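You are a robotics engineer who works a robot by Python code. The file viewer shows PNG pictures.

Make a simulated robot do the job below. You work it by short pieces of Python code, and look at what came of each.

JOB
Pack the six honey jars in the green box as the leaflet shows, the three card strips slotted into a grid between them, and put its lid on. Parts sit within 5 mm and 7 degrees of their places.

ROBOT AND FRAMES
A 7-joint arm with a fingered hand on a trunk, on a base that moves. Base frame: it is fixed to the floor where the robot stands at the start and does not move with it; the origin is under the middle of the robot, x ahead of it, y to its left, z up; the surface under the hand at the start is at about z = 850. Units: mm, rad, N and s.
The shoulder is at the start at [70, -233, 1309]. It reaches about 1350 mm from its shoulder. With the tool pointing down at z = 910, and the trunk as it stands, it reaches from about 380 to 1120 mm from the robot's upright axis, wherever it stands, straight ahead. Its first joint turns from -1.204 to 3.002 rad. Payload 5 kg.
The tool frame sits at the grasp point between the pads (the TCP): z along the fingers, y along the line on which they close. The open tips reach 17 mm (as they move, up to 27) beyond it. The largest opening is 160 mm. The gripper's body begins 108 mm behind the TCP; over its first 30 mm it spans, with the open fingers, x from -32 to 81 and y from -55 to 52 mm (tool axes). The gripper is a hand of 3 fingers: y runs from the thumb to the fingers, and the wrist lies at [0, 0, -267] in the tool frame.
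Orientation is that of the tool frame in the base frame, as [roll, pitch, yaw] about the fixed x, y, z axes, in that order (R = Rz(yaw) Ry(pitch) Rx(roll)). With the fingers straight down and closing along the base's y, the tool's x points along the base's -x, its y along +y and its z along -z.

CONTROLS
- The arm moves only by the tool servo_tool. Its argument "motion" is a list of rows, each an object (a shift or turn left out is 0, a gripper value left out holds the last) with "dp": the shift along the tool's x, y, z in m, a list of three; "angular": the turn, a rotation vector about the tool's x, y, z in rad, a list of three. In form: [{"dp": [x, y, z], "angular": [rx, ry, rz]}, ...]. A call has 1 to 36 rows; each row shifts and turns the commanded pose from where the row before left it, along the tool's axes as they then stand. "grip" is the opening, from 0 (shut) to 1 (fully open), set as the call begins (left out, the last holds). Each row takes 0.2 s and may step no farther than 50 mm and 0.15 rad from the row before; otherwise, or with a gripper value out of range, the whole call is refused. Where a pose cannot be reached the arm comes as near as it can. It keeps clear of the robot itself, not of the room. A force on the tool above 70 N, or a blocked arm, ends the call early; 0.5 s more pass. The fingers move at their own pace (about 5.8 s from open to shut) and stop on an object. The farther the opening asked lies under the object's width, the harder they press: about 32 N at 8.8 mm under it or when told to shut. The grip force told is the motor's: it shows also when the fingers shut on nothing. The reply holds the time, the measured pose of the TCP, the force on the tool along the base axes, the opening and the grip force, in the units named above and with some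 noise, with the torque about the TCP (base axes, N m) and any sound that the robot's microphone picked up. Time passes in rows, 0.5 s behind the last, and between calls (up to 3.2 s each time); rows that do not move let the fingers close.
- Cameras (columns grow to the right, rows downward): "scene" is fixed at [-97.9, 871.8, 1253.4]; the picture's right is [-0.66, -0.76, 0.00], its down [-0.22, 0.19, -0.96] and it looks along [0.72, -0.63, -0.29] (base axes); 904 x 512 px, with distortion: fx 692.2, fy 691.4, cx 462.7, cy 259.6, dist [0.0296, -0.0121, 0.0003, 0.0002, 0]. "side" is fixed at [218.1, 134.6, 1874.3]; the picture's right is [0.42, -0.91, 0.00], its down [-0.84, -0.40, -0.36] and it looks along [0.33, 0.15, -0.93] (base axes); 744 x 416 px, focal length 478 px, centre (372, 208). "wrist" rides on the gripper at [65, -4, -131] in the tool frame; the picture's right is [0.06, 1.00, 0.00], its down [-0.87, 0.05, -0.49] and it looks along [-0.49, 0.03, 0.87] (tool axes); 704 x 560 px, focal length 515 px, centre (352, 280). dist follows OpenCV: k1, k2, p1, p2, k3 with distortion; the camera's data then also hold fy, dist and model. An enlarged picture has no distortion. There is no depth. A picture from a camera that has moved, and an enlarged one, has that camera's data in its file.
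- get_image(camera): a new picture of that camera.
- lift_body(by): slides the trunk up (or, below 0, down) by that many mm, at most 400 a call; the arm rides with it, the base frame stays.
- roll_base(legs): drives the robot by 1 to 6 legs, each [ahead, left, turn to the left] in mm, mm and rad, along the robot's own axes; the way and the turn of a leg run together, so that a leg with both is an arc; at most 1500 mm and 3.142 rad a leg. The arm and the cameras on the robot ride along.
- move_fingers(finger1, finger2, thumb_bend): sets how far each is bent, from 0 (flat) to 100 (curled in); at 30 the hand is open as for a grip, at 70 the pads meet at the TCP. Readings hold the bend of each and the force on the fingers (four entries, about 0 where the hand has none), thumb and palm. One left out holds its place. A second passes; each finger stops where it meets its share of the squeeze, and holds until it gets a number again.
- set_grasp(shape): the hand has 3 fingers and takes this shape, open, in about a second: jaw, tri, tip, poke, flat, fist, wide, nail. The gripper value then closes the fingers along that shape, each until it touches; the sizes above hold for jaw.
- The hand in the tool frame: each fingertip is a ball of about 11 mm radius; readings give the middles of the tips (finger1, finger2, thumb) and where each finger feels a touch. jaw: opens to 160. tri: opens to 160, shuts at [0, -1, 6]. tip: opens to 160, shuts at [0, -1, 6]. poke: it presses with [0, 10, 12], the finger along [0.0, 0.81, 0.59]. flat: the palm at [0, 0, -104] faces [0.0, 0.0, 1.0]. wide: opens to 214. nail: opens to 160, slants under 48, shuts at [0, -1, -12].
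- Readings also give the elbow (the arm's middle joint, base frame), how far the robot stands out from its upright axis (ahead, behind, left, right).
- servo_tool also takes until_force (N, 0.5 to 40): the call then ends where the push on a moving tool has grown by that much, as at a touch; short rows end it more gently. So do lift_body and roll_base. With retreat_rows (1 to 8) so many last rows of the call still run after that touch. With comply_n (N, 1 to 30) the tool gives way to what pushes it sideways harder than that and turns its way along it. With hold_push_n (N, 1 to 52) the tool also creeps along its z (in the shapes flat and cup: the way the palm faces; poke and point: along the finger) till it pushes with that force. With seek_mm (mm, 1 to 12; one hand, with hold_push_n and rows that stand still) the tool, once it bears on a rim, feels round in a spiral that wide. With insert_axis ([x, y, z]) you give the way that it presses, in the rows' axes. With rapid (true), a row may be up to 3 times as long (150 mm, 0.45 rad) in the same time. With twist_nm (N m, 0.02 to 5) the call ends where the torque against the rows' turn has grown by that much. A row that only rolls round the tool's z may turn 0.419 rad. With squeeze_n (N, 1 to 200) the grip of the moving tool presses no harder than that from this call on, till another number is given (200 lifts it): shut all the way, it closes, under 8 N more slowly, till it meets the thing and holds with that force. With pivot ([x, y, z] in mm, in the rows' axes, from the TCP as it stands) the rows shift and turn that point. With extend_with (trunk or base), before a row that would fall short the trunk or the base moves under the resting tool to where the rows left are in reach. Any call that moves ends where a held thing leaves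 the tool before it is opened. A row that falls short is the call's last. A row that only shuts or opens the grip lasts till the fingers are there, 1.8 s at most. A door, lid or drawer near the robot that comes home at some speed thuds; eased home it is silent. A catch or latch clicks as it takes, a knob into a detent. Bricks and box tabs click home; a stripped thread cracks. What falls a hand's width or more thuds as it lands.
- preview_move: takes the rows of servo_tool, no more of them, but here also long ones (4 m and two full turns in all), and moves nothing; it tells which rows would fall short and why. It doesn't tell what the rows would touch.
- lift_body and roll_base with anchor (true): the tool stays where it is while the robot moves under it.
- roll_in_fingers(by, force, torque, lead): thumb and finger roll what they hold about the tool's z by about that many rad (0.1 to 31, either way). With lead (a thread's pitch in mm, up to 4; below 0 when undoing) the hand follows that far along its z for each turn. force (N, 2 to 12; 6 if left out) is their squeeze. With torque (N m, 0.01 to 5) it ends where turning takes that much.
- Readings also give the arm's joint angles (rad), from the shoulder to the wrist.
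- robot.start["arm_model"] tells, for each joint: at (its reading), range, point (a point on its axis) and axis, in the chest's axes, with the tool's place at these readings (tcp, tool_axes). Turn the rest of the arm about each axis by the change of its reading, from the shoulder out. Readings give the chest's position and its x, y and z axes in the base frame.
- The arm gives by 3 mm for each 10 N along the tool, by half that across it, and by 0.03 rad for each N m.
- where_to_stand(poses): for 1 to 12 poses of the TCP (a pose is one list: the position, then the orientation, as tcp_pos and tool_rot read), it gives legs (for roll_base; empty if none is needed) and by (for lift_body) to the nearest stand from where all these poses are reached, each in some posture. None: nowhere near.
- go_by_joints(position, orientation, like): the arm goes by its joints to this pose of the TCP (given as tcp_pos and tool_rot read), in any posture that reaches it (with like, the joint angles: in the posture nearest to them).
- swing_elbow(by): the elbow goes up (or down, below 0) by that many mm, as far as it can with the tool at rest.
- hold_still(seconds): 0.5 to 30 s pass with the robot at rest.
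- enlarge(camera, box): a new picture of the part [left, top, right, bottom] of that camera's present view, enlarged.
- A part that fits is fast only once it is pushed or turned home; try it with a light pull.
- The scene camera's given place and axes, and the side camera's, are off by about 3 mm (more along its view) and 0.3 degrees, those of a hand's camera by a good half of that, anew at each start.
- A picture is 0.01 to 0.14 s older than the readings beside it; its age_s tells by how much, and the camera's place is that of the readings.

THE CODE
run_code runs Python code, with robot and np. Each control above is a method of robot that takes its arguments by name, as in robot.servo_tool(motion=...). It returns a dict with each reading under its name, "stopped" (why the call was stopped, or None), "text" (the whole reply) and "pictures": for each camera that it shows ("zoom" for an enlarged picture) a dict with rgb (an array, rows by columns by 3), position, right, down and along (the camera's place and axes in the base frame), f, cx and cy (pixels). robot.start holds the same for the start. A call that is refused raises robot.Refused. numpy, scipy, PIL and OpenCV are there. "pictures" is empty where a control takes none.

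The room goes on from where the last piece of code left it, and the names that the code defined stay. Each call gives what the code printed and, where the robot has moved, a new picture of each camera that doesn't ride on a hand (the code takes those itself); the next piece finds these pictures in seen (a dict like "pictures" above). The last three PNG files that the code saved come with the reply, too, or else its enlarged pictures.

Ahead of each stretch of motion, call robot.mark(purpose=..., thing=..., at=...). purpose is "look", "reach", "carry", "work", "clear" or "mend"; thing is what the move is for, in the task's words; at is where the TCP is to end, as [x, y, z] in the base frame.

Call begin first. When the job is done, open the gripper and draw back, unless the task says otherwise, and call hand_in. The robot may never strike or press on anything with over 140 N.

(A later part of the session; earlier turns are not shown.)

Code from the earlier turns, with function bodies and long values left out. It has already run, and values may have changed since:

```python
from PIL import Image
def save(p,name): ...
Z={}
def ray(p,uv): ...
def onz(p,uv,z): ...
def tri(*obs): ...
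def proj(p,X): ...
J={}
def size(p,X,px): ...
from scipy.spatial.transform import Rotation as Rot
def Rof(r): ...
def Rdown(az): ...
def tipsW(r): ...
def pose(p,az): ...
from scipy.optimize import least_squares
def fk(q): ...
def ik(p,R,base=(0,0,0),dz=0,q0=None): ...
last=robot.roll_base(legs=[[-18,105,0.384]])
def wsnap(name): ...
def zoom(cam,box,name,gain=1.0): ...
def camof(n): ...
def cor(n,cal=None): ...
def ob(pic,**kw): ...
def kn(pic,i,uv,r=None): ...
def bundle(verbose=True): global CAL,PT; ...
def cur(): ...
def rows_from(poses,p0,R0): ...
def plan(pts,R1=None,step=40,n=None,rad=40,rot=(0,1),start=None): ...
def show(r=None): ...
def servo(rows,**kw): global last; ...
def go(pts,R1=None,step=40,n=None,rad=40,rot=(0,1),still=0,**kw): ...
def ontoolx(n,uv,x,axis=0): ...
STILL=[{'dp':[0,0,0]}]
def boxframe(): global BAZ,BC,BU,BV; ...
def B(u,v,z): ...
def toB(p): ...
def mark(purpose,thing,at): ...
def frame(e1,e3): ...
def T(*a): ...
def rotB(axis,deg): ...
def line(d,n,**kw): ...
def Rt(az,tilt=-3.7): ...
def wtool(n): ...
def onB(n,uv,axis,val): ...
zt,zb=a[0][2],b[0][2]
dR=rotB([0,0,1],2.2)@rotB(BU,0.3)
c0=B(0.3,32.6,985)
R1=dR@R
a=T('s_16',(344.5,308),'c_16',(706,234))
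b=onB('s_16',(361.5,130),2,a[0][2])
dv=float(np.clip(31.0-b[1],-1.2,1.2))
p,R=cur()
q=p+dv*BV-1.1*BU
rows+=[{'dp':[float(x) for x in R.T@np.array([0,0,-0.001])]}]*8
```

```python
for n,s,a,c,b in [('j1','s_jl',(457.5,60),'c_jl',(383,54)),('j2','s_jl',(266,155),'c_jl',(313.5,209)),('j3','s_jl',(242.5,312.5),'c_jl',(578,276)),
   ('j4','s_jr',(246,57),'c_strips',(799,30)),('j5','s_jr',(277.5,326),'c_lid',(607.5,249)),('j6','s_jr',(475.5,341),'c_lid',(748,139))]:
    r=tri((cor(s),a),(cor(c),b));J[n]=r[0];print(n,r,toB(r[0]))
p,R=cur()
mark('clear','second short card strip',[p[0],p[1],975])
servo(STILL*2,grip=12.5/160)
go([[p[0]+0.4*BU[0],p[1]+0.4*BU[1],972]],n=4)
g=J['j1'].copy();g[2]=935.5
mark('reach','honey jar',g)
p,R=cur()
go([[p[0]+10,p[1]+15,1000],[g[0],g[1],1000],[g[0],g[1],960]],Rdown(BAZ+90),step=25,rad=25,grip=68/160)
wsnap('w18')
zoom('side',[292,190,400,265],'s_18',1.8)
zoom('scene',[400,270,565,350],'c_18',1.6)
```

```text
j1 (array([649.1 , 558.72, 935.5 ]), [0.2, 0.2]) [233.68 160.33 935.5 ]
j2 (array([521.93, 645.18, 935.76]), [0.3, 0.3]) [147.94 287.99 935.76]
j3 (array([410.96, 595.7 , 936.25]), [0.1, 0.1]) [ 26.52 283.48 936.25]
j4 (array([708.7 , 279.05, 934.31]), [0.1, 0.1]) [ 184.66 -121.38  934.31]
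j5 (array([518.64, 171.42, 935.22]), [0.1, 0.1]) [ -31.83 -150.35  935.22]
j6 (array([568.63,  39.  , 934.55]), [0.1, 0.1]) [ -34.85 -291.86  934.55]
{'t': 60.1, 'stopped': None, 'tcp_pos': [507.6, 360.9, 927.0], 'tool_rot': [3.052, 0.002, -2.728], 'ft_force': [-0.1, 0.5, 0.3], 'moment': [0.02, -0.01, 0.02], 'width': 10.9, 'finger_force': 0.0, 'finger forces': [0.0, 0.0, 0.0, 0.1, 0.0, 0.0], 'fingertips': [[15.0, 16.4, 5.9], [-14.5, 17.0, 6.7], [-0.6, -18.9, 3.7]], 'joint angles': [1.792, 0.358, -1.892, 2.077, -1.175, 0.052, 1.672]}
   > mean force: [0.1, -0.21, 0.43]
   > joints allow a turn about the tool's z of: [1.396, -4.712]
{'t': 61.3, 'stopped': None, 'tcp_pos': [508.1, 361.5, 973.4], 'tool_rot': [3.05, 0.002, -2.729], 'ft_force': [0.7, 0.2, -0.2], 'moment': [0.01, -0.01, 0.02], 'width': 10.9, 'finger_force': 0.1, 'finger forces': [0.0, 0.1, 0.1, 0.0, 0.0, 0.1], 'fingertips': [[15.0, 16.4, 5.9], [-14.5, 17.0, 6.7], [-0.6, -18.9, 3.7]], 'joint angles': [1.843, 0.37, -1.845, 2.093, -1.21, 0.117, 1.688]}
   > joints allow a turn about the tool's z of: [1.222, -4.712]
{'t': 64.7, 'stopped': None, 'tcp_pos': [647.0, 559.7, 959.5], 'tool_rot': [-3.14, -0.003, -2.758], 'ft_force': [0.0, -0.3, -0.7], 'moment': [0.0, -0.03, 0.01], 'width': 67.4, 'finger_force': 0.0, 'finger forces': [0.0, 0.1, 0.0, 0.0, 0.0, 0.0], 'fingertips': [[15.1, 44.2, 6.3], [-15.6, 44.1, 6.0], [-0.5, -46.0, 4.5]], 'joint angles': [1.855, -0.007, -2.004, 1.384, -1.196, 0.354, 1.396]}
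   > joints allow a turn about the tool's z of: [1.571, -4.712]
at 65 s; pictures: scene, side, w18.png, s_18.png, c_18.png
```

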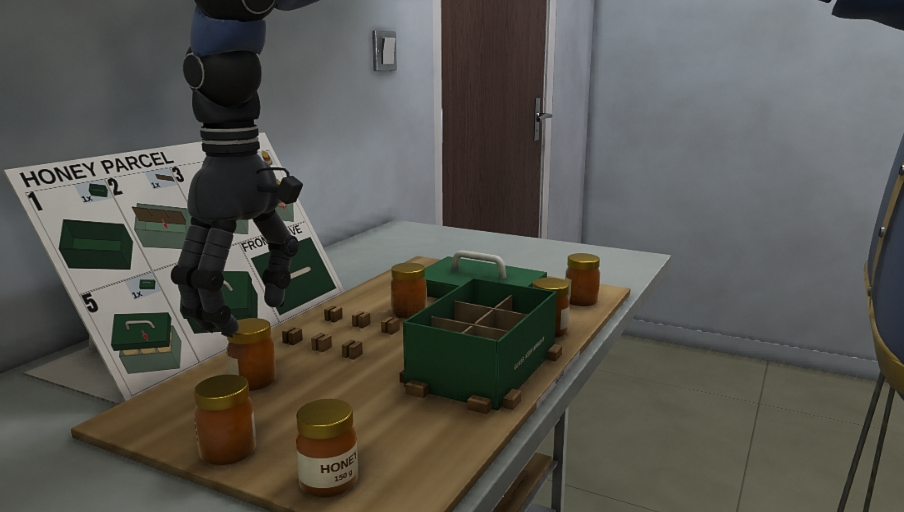

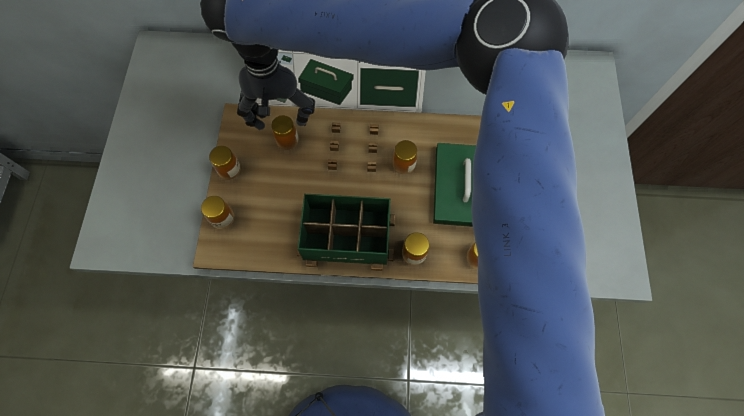

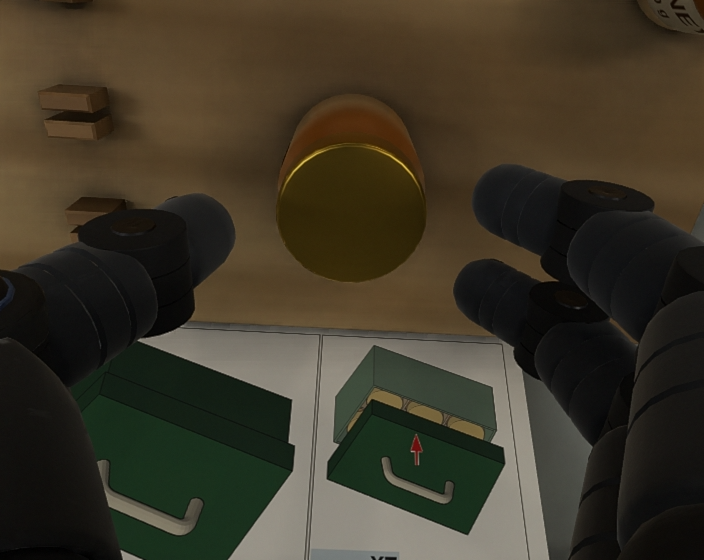

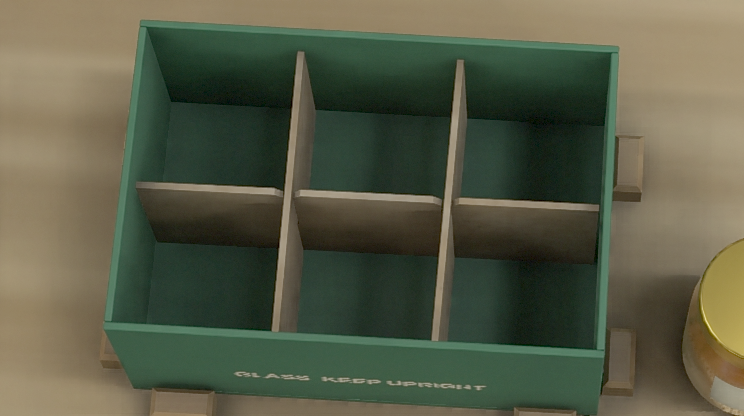

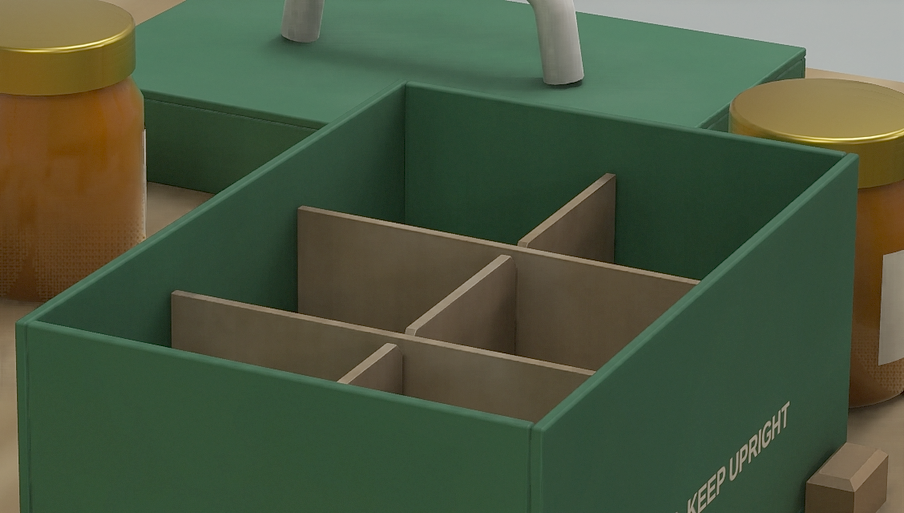

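```python
import cv2
from scipy.ndimage import map_coordinates,gaussian_filter
print('rim',T('s_18',(141,19.5),'c_18',(15,321)),T('s_18',(619,46),'c_18',(406,81)),T('s_18',(604,357),'c_18',(859,154)),T('s_18',(103.5,328),'c_18',(541,429)))
print('grid',T('s_18',(301.5,52),'c_18',(175,291)),T('s_18',(460,60),'c_18',(301,206.5)),T('s_18',(598.5,207),'c_18',(611,173)))
print([onB('s_18',uv,2,932.9) for uv in [(137,185),(275.5,328),(435.5,338),(289,192),(448,200)]])
def capfit(n,pts,r=25,z=None):
    c=wtool(n)
    def f(x):
        return [np.hypot(*(onz(c,uv,x[2] if z is None else z)[:2]-x[:2]))-(r if z is None else x[2]) for uv in pts]
    s=least_squares(f,[0,0,20]);return s.x,np.abs(s.fun).max()
def capauto(n,x0,r=24.9):
    # far half of the cap's top edge, silhouetted against the background
    c=wtool(n);im=gaussian_filter(np.asarray(Z[n]['rgb']).astype(float),(1,1,0));Y=(im[...,1]-im[...,2])/(im[...,0]+im[...,1]+10)
    x=np.array(x0,float)
    for w in (5,2):
        pts=[]
        for a in np.radians(np.arange(100,261,4)):
            rr=np.linspace(r-w,r+w,61);uv=np.array([proj(c,x+[q*np.cos(a),q*np.sin(a),0]) for q in rr])
            s=map_coordinates(Y,[uv[:,1],uv[:,0]],order=1);gd=-np.gradient(s);k=gd.argmax();pts.append(uv[k])
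        f=lambda x:[np.hypot(*(onz(c,uv,x[2])[:2]-x[:2]))-r for uv in pts]+[(x[2]-x0[2])*0.1]
        s=least_squares(f,x,loss='cauchy',f_scale=0.2);x=s.x
    return x,np.median(np.abs(s.fun))
zoom('wrist',[240,110,470,310],'w18z',1.6)
print(capauto('w18z',[0,0,25]),capauto('w18',[0,0,25]))
p,R=cur();print('expected',R.T@(J['j1']-p))
zoom('scene',[180,280,310,395],'c_18j',1.6)
for t in tipsW(last):print(proj(cor('c_18j'),t))
```

```text
rim (array([ 62.15,  91.17, 947.39]), [0.1, 0.1]) (array([ 60.46, -91.68, 946.63]), [0.9, 0.9]) (array([-61.04, -91.02, 946.89]), [0.1, 0.1]) (array([-60.1 ,  91.86, 947.53]), [0.2, 0.2])
grid (array([ 57.75,  30.44, 933.37]), [0.0, 0.0]) (array([ 57.7 , -30.79, 933.3 ]), [0.0, 0.0]) (array([  0.98, -86.66, 933.15]), [0.0, 0.0])
[array([  0.36,  88.03, 932.9 ]), array([-52.72,  30.76, 932.9 ]), array([-53.31, -28.7 , 932.9 ]), array([  0.7 ,  30.37, 932.9 ]), array([  0.79, -29.83, 932.9 ])]
(array([-0.62,  1.38, 24.5 ]), np.float64(0.038985502101567704)) (array([-0.78,  1.26, 25.55]), np.float64(0.06469730369116711))
expected [-1.65 -1.66 24.  ]
[378.46 213.97]
[288.24 191.59]
[577.23  84.35]
at 65 s; pictures: w18z.png, c_18j.png
```

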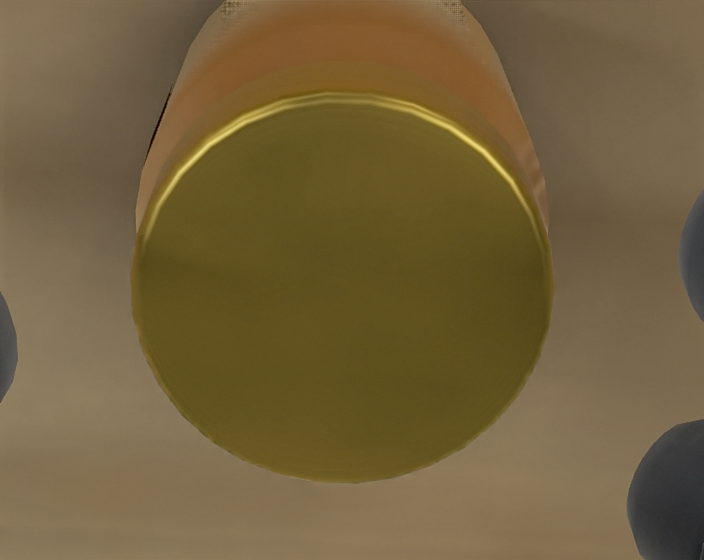

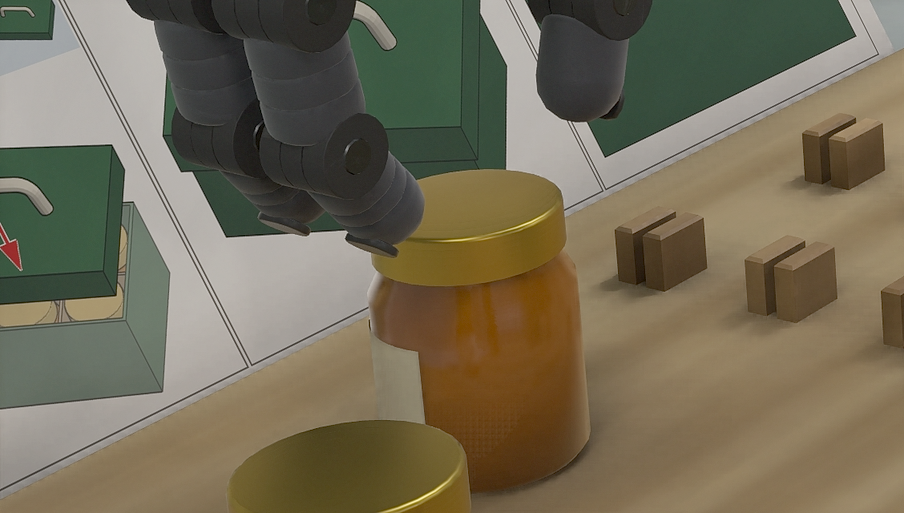

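```python
p,R=cur()
go([p+R@np.array([-0.2,-1.2,24.9])],n=4,grip=57/160)
servo(STILL*2,grip=0,squeeze_n=14)
zoom('wrist',[220,130,490,370],'w19z',1.6)
print(capauto('w19z',[0,2,0.3]))
zoom('scene',[180,280,310,395],'c_19',1.6)
```

```text
{'t': 65.8, 'stopped': None, 'tcp_pos': [647.5, 557.4, 933.5], 'tool_rot': [-3.14, -0.003, -2.758], 'ft_force': [0.1, 0.0, -0.5], 'moment': [0.01, -0.04, 0.02], 'width': 57.0, 'finger_force': 0.1, 'finger forces': [0.1, 0.0, 0.0, 0.0, 0.0, 0.0], 'fingertips': [[14.5, 39.2, 6.1], [-15.2, 39.6, 5.5], [0.0, -40.2, 4.7]], 'joint angles': [1.826, -0.009, -2.012, 1.381, -1.183, 0.328, 1.396]}
   > joints allow a turn about the tool's z of: [1.745, -4.712]
{'t': 67.2, 'stopped': None, 'tcp_pos': [647.6, 557.3, 933.4], 'tool_rot': [3.141, -0.003, -2.758], 'ft_force': [-0.2, -0.6, -0.1], 'moment': [0.02, 0.03, -0.02], 'width': 41.1, 'finger_force': 14.4, 'finger forces': [6.1, 6.1, 0.0, 0.0, 13.1, 0.0], 'fingertips': [[14.4, 29.8, 6.4], [-15.3, 31.6, 5.7], [0.3, -30.8, 4.1]], 'joint angles': [1.826, -0.007, -2.011, 1.381, -1.182, 0.328, 1.396]}
   > mean force: [-0.04, -0.12, 0.06]
   > touch: [[12.8, 22.5, 6.0], [-11.3, 24.8, 6.6], [0.3, -22.1, 5.2]]
   > joints allow a turn about the tool's z of: [1.745, -4.712]
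(array([-0.18,  3.16, -1.43]), np.float64(0.0560363841040008))
at 67 s; pictures: scene, side, w19z.png, c_19.png
```

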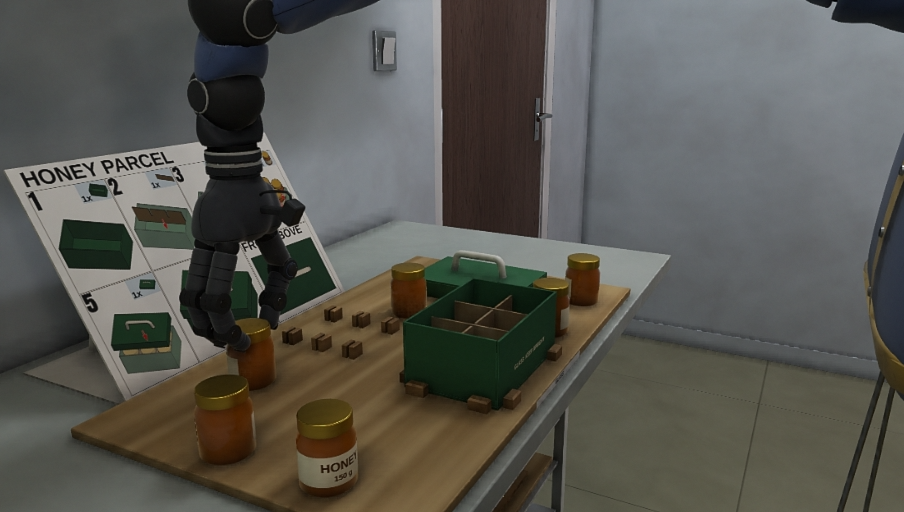

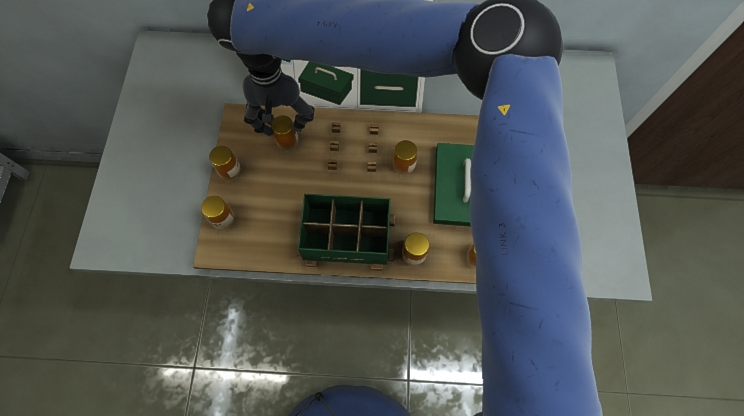

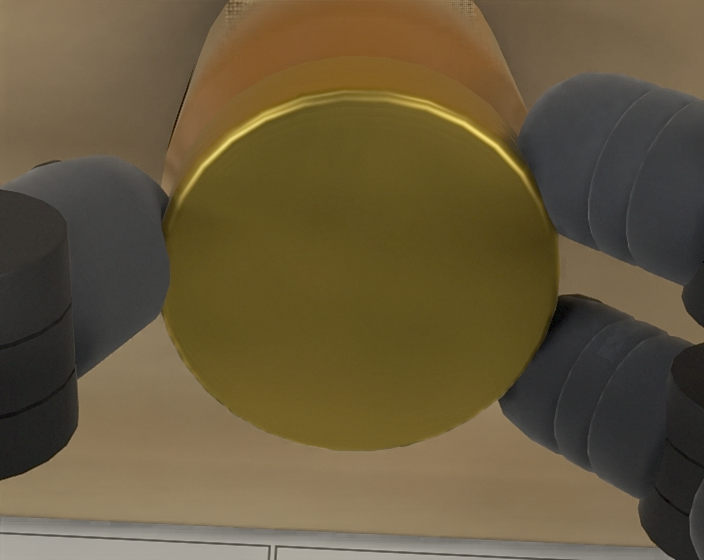

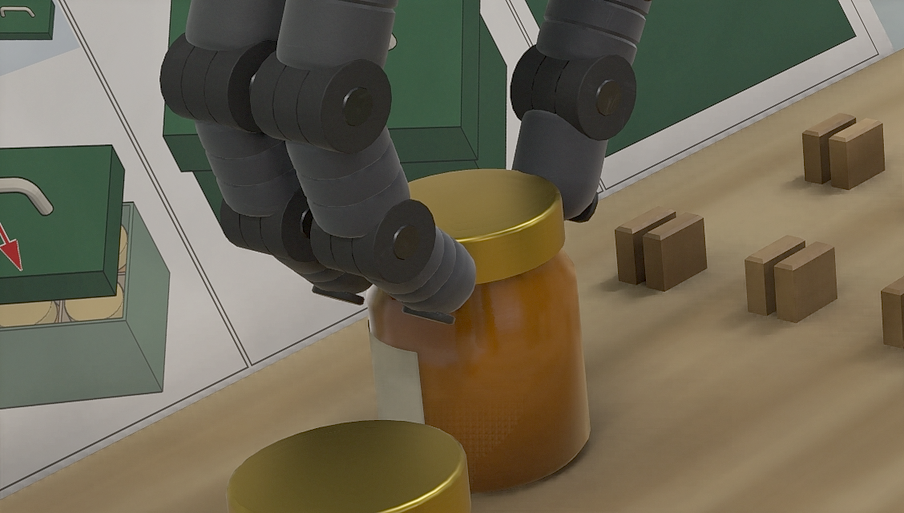

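```python
def jarfit(names,X0,zb,H=71.5):
    # fit the axis (u,v at the foot and at the cap) to the silhouette edges in the fixed cameras
    cams=[(n,cor(n)) for n in names];G={}
    for n,c in cams:
        im=gaussian_filter(np.sqrt(np.asarray(Z[n]['rgb']).astype(float)),(0.8,0.8,0));G[n]=np.minimum(np.linalg.norm(np.gradient(im,axis=1),axis=2),0.6)
    def sil(c,x,r,hs):
        C=np.c_[np.tile(x[:2],(len(hs),1))+np.outer(hs/H,x[2:4]),zb+hs];d=C[:,:2]-c['position'][:2];D=np.linalg.norm(d,axis=1)[:,None];d=d/D;nn=np.c_[-d[:,1],d[:,0]]
        out=[]
        for s in (1,-1):
            Q=C.copy();Q[:,:2]+=s*r*nn*np.sqrt(1-(r/D)**2)-d*r*r/D;v=Q-c['position'];z=v@c['along']
            out.append(np.c_[c['cx']+c['f']*(v@c['right'])/z,c['cy']+c['f']*(v@c['down'])/z])
        return np.vstack(out)
    def pts(c,x): return np.vstack([sil(c,x,27,np.linspace(5,48,30)),sil(c,x,24.9,np.linspace(59,70,8))])
    A=[];b=[];bt=[]
    for n,c in cams:
        d=X0[:2]-c['position'][:2];d/=np.linalg.norm(d);nn=np.array([-d[1],d[0]]);best=(-1,0,0)
        for o in np.arange(-5,5,0.1):
            for t in np.arange(-3,3.01,0.25):
                uv=pts(c,np.r_[X0[:2]+o*nn,t*nn]);s=map_coordinates(G[n],[uv[:,1],uv[:,0]],order=1).mean()
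                if s>best[0]:best=(s,o,t)
        A.append(nn);b.append(best[1]);bt.append(best[2]);print(n,np.round(best,2))
    x=np.r_[X0[:2]+np.linalg.solve(A,b),np.linalg.solve(A,bt)]
    for n,c in cams:
        im=np.array(Image.open(n+'.png'))
        for u,v in pts(c,x)[::3]: cv2.circle(im,(int(round(u)),int(round(v))),1,(0,255,255),-1)
        Image.fromarray(im).save(n+'.png')
    foot=toB([x[0],x[1],zb]);lean=np.array([x[2:]@BU[:2],x[2:]@BV[:2]]);print('foot',foot,'lean mm',lean);return foot,lean
Z['c_full']=dict(robot.start['pictures']['scene']);Z['s_full']=dict(robot.start['pictures']['side'])
def zoomat(cam,X,half,name,gain=1.6):
    u,v=proj(cor('c_full' if cam=='scene' else 's_full'),X);return zoom(cam,[u-half,v-half,u+half,v+half],name,gain)
def measure(tag,drop):
    p,R=cur();X=p+R@np.array([0,1.5,0])
    zoom('wrist',[220,60,490,370],'w'+tag,1.6);print('cap in tool',capauto('w'+tag,[0,3,-1]))
    zoomat('scene',X-[0,0,45],55,'c_'+tag);zoomat('side',X-[0,0,60],35,'s_'+tag,1.8)
    print('tcp',toB(p));return jarfit(['c_'+tag,'s_'+tag],X,p[2]-drop)
CELL={'fm':(30.4,0.05),'nm':(-29.3,0.65),'fl':(30.5,60.2),'nl':(-29.2,60.4),'fr':(30.3,-60.2),'nr':(-29.3,-59.6)}
p,R=cur();t=B(CELL['fm'][0],CELL['fm'][1]-1.6,1023)
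mark('carry','honey jar',[t[0],t[1],952])
go([[p[0],p[1],1045],[t[0],t[1],1045],t],Rdown(BAZ+90),step=28,rad=50,still=1)
foot,lean=measure('20',70.5)
```

```text
{'t': 71.2, 'stopped': None, 'tcp_pos': [521.5, 333.7, 1025.1], 'tool_rot': [-3.14, -0.003, -2.758], 'ft_force': [-0.7, -0.1, -3.1], 'moment': [-0.01, 0.0, -0.05], 'width': 40.9, 'finger_force': 13.7, 'finger forces': [6.2, 6.1, 0.0, 0.1, 12.7, 0.0], 'fingertips': [[14.4, 29.8, 6.4], [-15.6, 30.8, 5.9], [-0.1, -31.9, 3.7]], 'joint angles': [2.021, 0.346, -1.943, 2.105, -1.18, 0.257, 1.73]}
   > touch: [[12.0, 23.0, 6.6], [-10.7, 24.2, 6.4], [1.5, -21.8, 5.2]]
   > joints allow a turn about the tool's z of: [1.222, -4.887]
cap in tool (array([-0.1 ,  3.09, -1.18]), np.float64(0.0646729291444963))
tcp [  31.35   -0.85 1025.1 ]
c_20 [ 0.54 -0.    0.25]
s_20 [ 0.33 -4.1  -2.5 ]
foot [ 33.27  -3.12 954.6 ] lean mm [ 1.43 -2.25]
at 71 s; pictures: scene, side, w20.png, c_20.png, s_20.png
```

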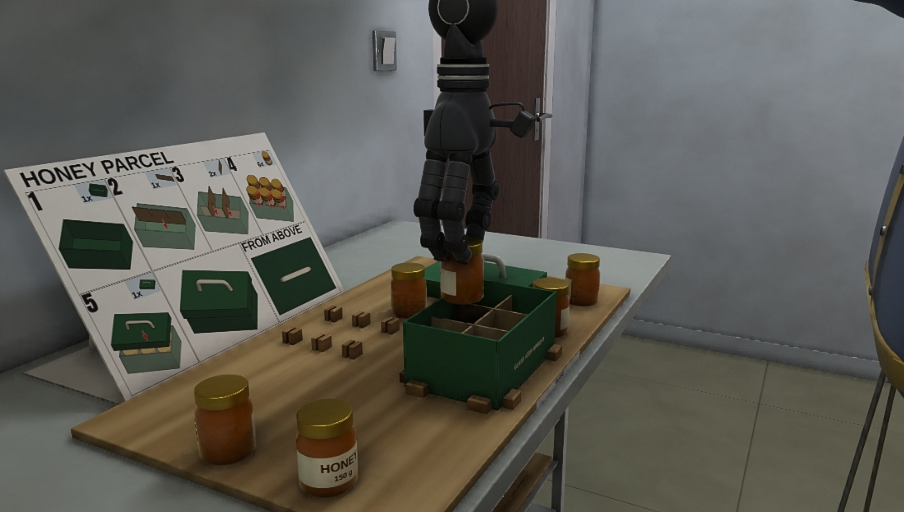

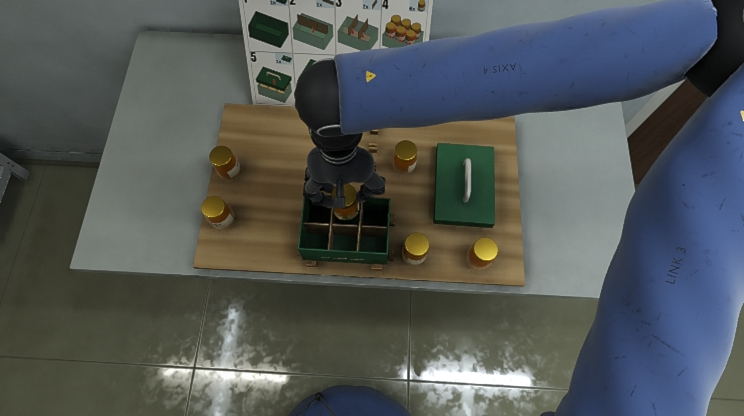

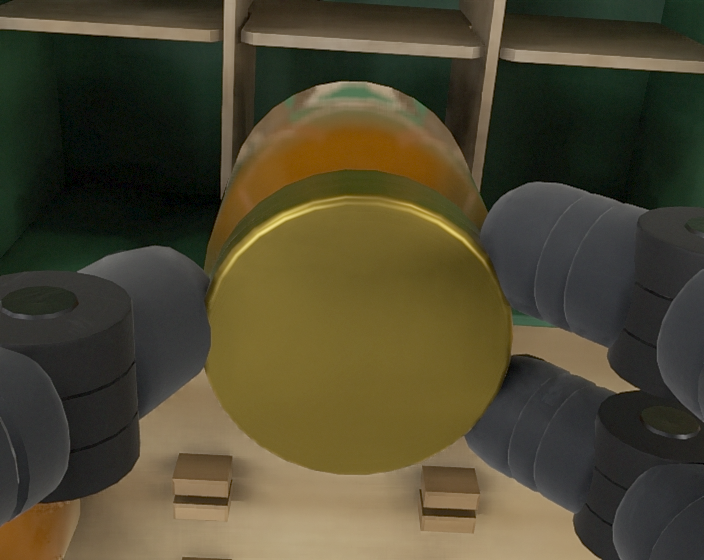

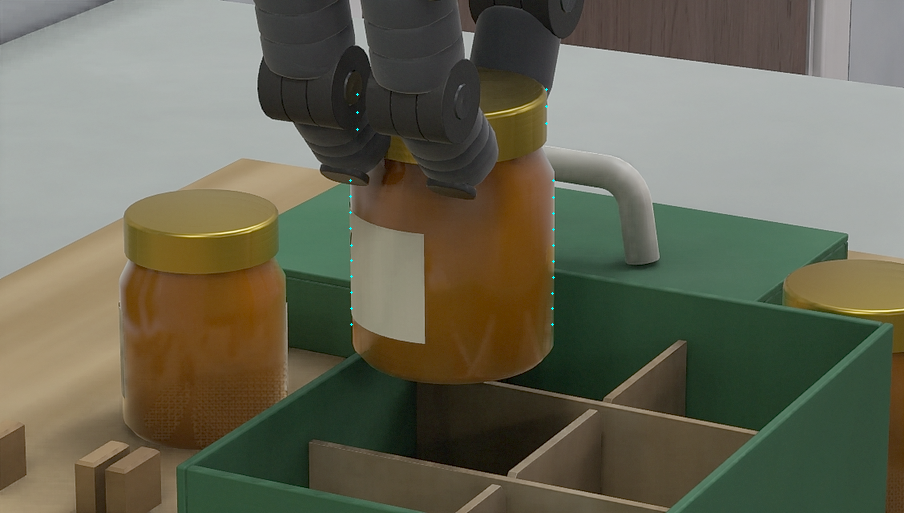

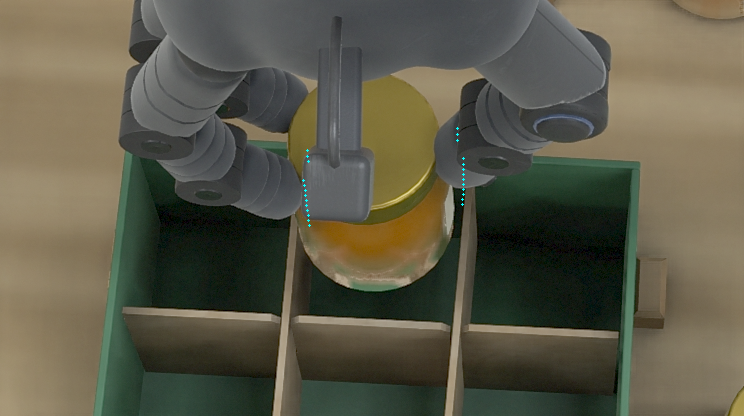

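```python
def projN(c,Q):
    v=Q-c['position'];z=v@c['along'];return np.c_[c['cx']+c['f']*(v@c['right'])/z,c['cy']+c['f']*(v@c['down'])/z]
def jarfit(names,X0,zb,H=71.5):
    A=[];b=[]
    for n in names:
        c=cor(n);im=gaussian_filter(np.sqrt(np.asarray(Z[n]['rgb']).astype(float)),(0.9,0.9,0));gy,gx=np.gradient(im,axis=(0,1))
        d=X0[:2]-c['position'][:2];D=np.linalg.norm(d);d/=D;nn=np.array([-d[1],d[0]])
        def curve(o,t):
            if n[0]=='c':
                out=[]
                for r,hs in ((27,np.linspace(5,48,30)),(24.9,np.linspace(59,70,8))):
                    for s in (1,-1): out.append(np.c_[X0[:2]+np.outer(o+t*hs/H+s*r,nn)-d*r*r/D,zb+hs])
                uv=projN(c,np.vstack(out));return uv,np.tile([1.,0],(len(uv),1))
            a=np.radians(np.linspace(-80,80,80));uv=projN(c,np.c_[X0[:2]+np.outer(o+27*np.sin(a),nn)+np.outer(t-27*np.cos(a),d),np.full(80,zb+3)])
            tg=np.gradient(uv,axis=0);tg/=np.linalg.norm(tg,axis=1)[:,None];return uv,np.c_[-tg[:,1],tg[:,0]]
        def score(o,t):
            uv,N=curve(o,t);m=uv.astype(np.float32)[None]
            g=cv2.remap(gx32,m,None,cv2.INTER_LINEAR)[0]*N[:,:1]+cv2.remap(gy32,m,None,cv2.INTER_LINEAR)[0]*N[:,1:]
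            return np.sqrt(np.linalg.norm(g,axis=1)).mean()
        gx32,gy32=gx.astype(np.float32),gy.astype(np.float32)
        best=max((score(o,t),o,t) for o in np.arange(-5,5,0.1) for t in np.arange(-4,4.01,0.2))
        A.append(nn);b.append(best[1]);print(n,np.round(best,2))
        v=(255*(np.asarray(Z[n]['rgb'])/255.)**(1/1.7)).astype(np.uint8)
        for u_,v_ in curve(*best[1:])[0][::3]: cv2.circle(v,(int(round(u_)),int(round(v_))),1,(0,255,255),-1)
        Image.fromarray(v).save(n+'.png')
        if n[0]=='s': print('side only',toB(np.r_[X0[:2]+best[1]*nn+best[2]*d,zb]))
    x=X0[:2]+np.linalg.solve(A,b);foot=toB([x[0],x[1],zb]);print('foot',foot);return foot
p,R=cur();foot=jarfit(['c_20','s_20'],p+R@np.array([0,1.5,0]),p[2]-70.5)
```

```text
c_20 [ 1.13 -0.2   0.4 ]
s_20 [ 1.83 -0.6  -0.8 ]
side only [ 30.69  -0.1  954.6 ]
foot [ 31.43   0.06 954.6 ]
at 71 s; pictures: c_20.png, s_20.png
```

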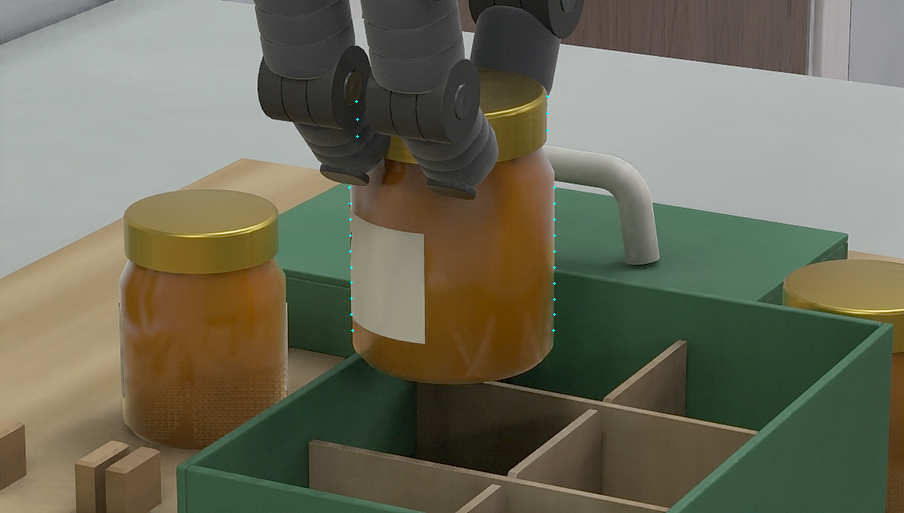

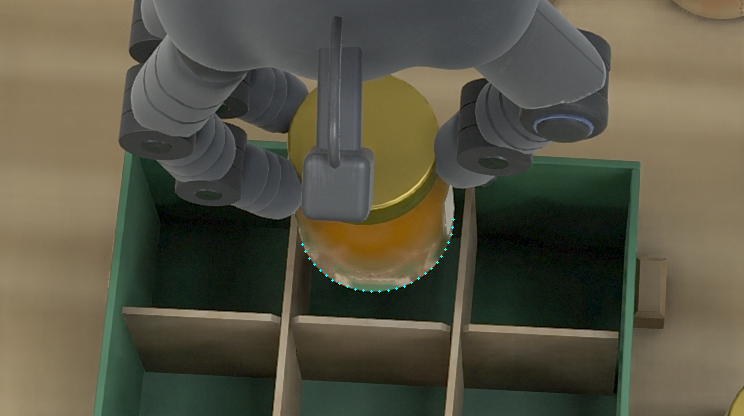

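```python
def lower(cell,foot,z,force=3):
    p,R=cur();q=p+(CELL[cell][0]-foot[0])*BU+(CELL[cell][1]-foot[1])*BV
    go([q-[0,0,3],[q[0],q[1],z]],n=int((p[2]-z)/5)+2,rad=2,until_force=force);print(toB(last['tcp_pos']))
lower('fm',foot+[0.1,0,0],952)
p,R=cur()
zoom('wrist',[200,60,510,390],'w21',1.6);print(capauto('w21',[0,3,-1]))
zoomat('scene',p-[0,0,5],45,'c_21');zoomat('side',p-[0,0,40],35,'s_21',1.8)
```

```text
{'t': 74.9, 'stopped': None, 'tcp_pos': [520.3, 331.8, 951.2], 'tool_rot': [3.139, 0.005, -2.756], 'ft_force': [0.0, 0.0, -2.7], 'moment': [-0.04, 0.01, 0.02], 'width': 40.9, 'finger_force': 13.5, 'finger forces': [6.2, 6.0, 0.1, 0.1, 12.7, 0.1], 'fingertips': [[14.4, 29.8, 6.4], [-15.6, 30.8, 5.9], [-0.1, -31.9, 3.7]], 'joint angles': [1.934, 0.325, -2.007, 2.098, -1.131, 0.136, 1.728]}
   > touch: [[12.3, 22.3, 6.3], [-11.5, 24.2, 7.5], [1.0, -21.8, 4.7]]
   > joints allow a turn about the tool's z of: [1.222, -4.887]
[ 29.53  -2.16 951.2 ]
(array([-0.85,  2.92, -1.12]), np.float64(0.07732423769792973))
at 75 s; pictures: scene, side, w21.png, c_21.png, s_21.png
```

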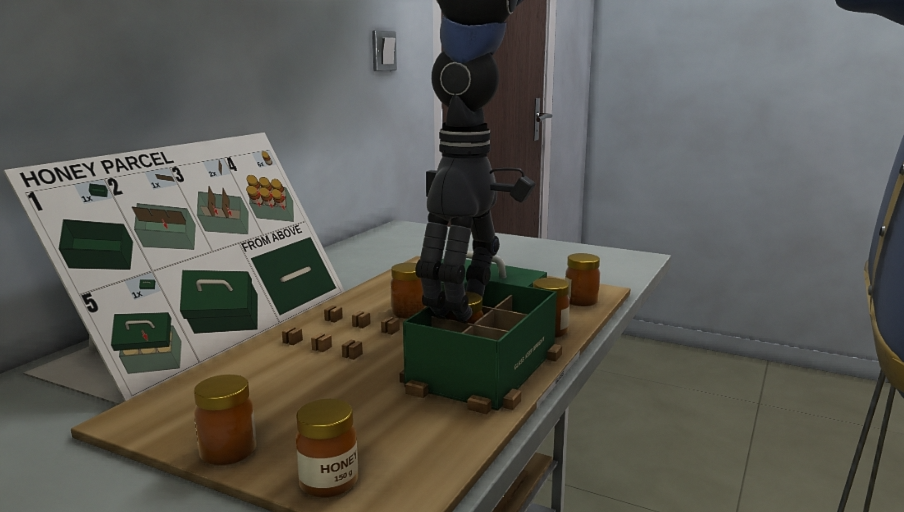

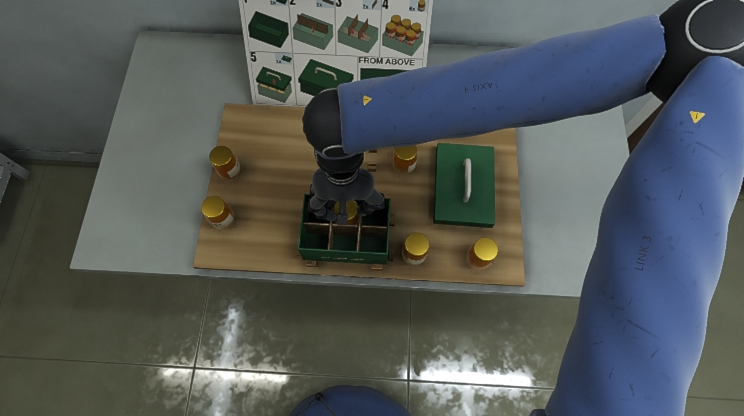

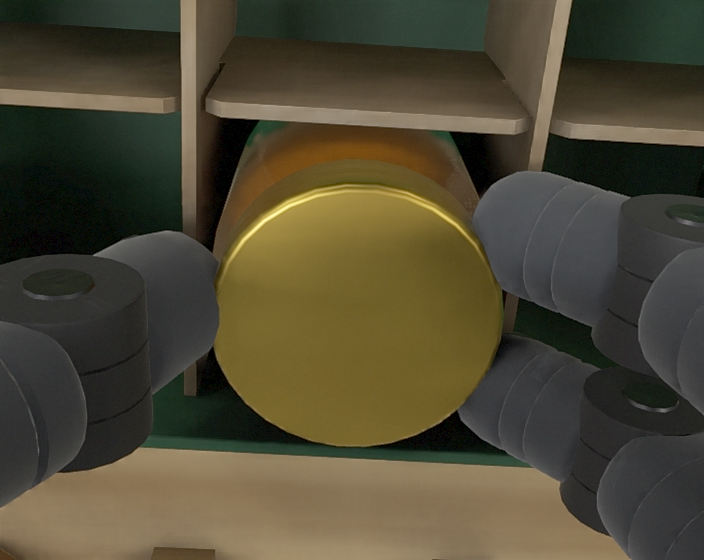

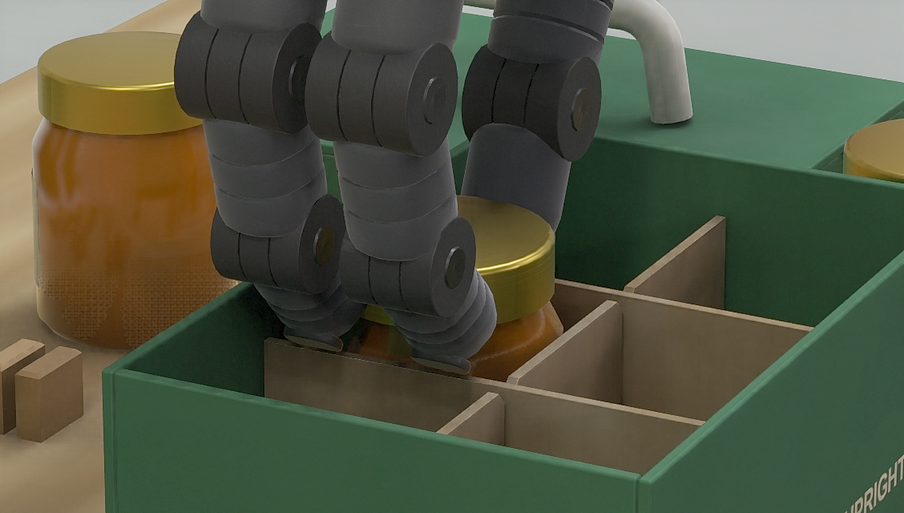

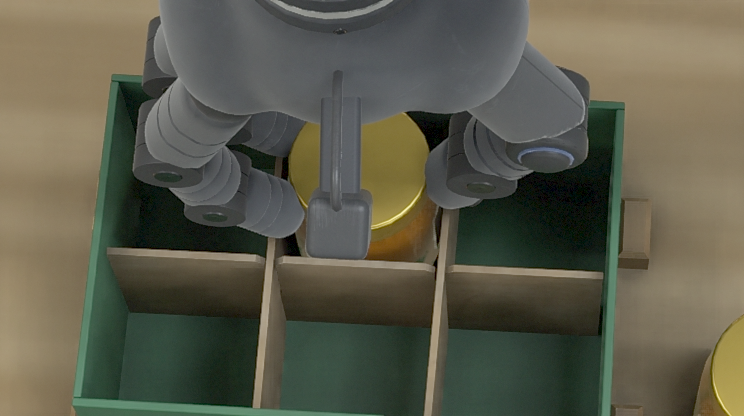

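```python
def release():
    p,R=cur();mark('clear','honey jar',[p[0],p[1],995]);servo(STILL*2,grip=50/160)
def tojar(j,az=None,zc=995,zh=958,grip=64,**kw):
    az=BAZ+90 if az is None else az;R=Rdown(az);g=J[j]-1.3*R[:,1];p,_=cur()
    mark('reach','honey jar',[g[0],g[1],935])
    go([[p[0],p[1],zc],[g[0],g[1],zc],[g[0],g[1],zh]],R,step=28,rad=22,grip=grip/160,**kw)
    zoom('wrist',[220,100,490,330],'w'+j,1.6);c=capauto('w'+j,[0,2.5,zh-935]);print('cap',c);return c[0]
release()
cap=tojar('j4')
zoom('side',[292,190,400,265],'s_22',1.8)
zoom('scene',[400,270,565,350],'c_22',1.6)
```

```text
{'t': 76.1, 'stopped': None, 'tcp_pos': [520.0, 331.8, 951.3], 'tool_rot': [3.138, 0.007, -2.756], 'ft_force': [0.0, -1.2, 0.1], 'moment': [-0.01, 0.01, 0.0], 'width': 48.3, 'finger_force': 0.1, 'finger forces': [0.1, 0.5, 0.0, 0.0, 0.0, 0.1], 'fingertips': [[14.3, 35.5, 6.2], [-15.3, 35.1, 6.6], [0.3, -37.0, 5.7]], 'joint angles': [1.934, 0.325, -2.007, 2.098, -1.131, 0.134, 1.73]}
   > mean force: [0.01, 0.12, -0.83]
   > touch: [-, [-11.8, 34.5, 18.1], -]
   > joints allow a turn about the tool's z of: [1.222, -4.887]
{'t': 78.9, 'stopped': None, 'tcp_pos': [710.2, 278.3, 956.7], 'tool_rot': [-3.137, -0.005, -2.761], 'ft_force': [0.5, -0.3, -0.3], 'moment': [0.01, -0.04, -0.02], 'width': 63.3, 'finger_force': 0.2, 'finger forces': [0.0, 0.0, 0.0, 0.1, 0.0, 0.1], 'fingertips': [[14.8, 42.2, 5.8], [-15.2, 43.4, 5.4], [0.0, -44.2, 5.0]], 'joint angles': [1.953, 0.459, -2.115, 1.813, -1.141, 0.243, 1.316]}
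   > joints allow a turn about the tool's z of: [1.745, -4.363]
cap (array([ 0.4 ,  3.26, 22.49]), np.float64(0.04047373134876864))
at 79 s; pictures: scene, side, wj4.png, s_22.png, c_22.png
```

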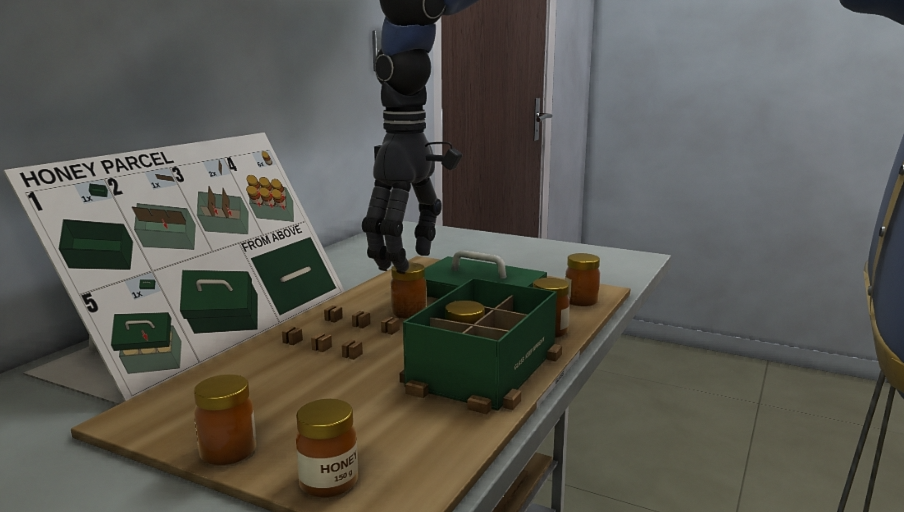

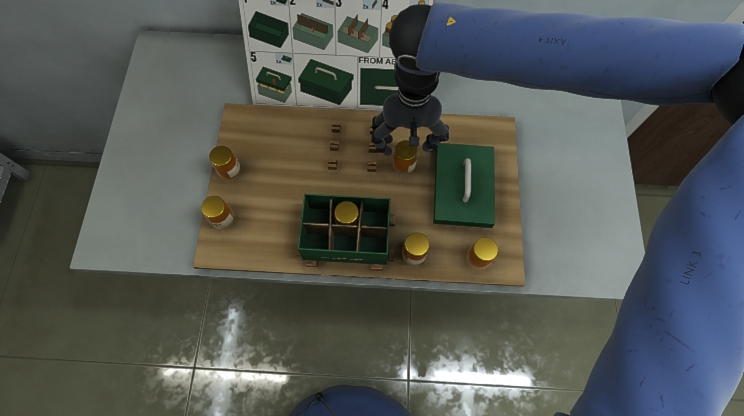

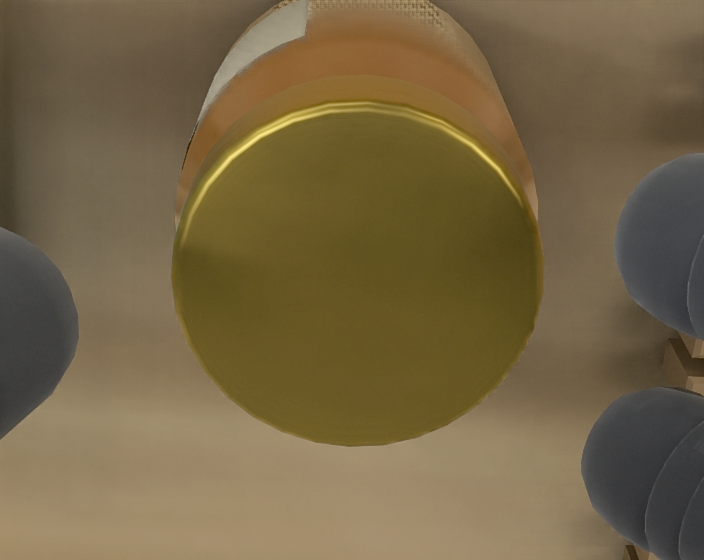

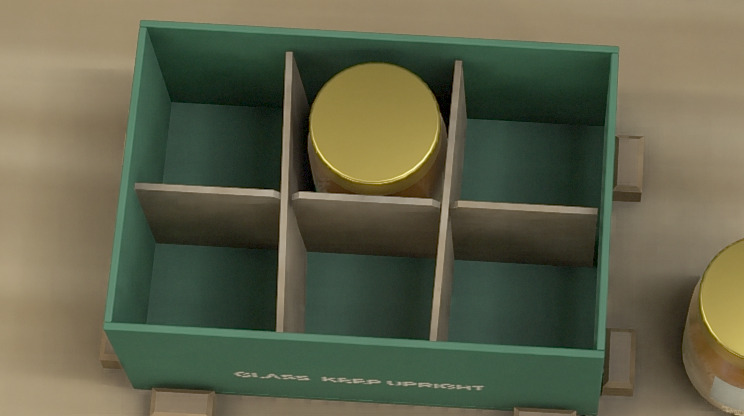

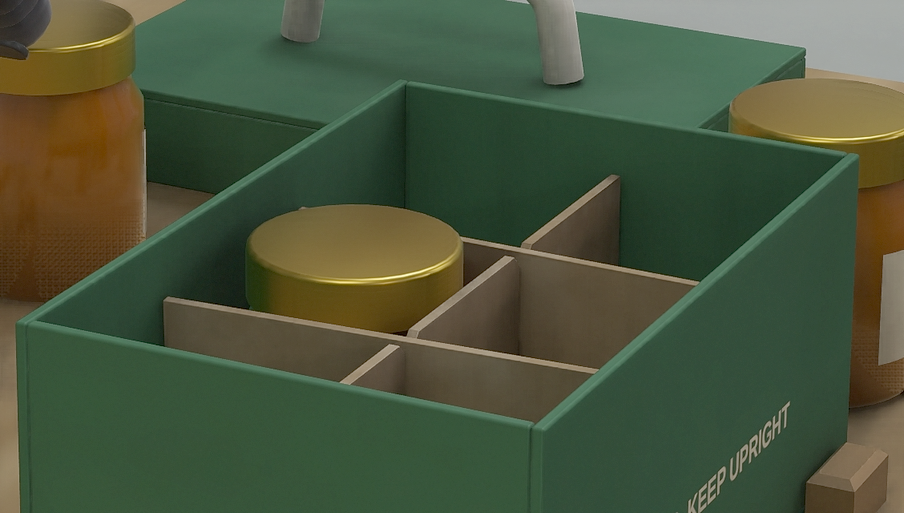

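```python
print('cap',T('s_22',(375,123),'c_22',(354.5,243)))
print('grid',T('s_22',(289,52),'c_22',(167,297)),T('s_22',(458,61),'c_22',(303,207)),T('s_22',(597,210),'c_22',(615,175)))
print([onB('s_22',uv,2,933) for uv in [(135,186),(280,330),(433.5,338),(285,193),(446,202)]])
print('cap bottom edge',onB('c_22',(354,331),1,23.5))
zoom('scene',[430,290,510,340],'c_22b',1.6)
zoom('side',[320,195,380,240],'s_22b',1.8)
```

```text
cap (array([ 27.9 ,  -0.5 , 939.56]), [0.1, 0.1])
grid (array([ 57.24,  35.17, 933.74]), [0.1, 0.1]) (array([ 56.97, -30.11, 933.59]), [0.2, 0.2]) (array([ -0.25, -86.16, 933.01]), [0.1, 0.1])
[array([ -0.11,  88.73, 933.  ]), array([-53.43,  29.02, 933.  ]), array([-53.38, -27.97, 933.  ]), array([  0.19,  31.83, 933.  ]), array([ -0.09, -29.13, 933.  ])]
cap bottom edge [ 16.    23.5  928.98]
at 79 s; pictures: c_22b.png, s_22b.png
```

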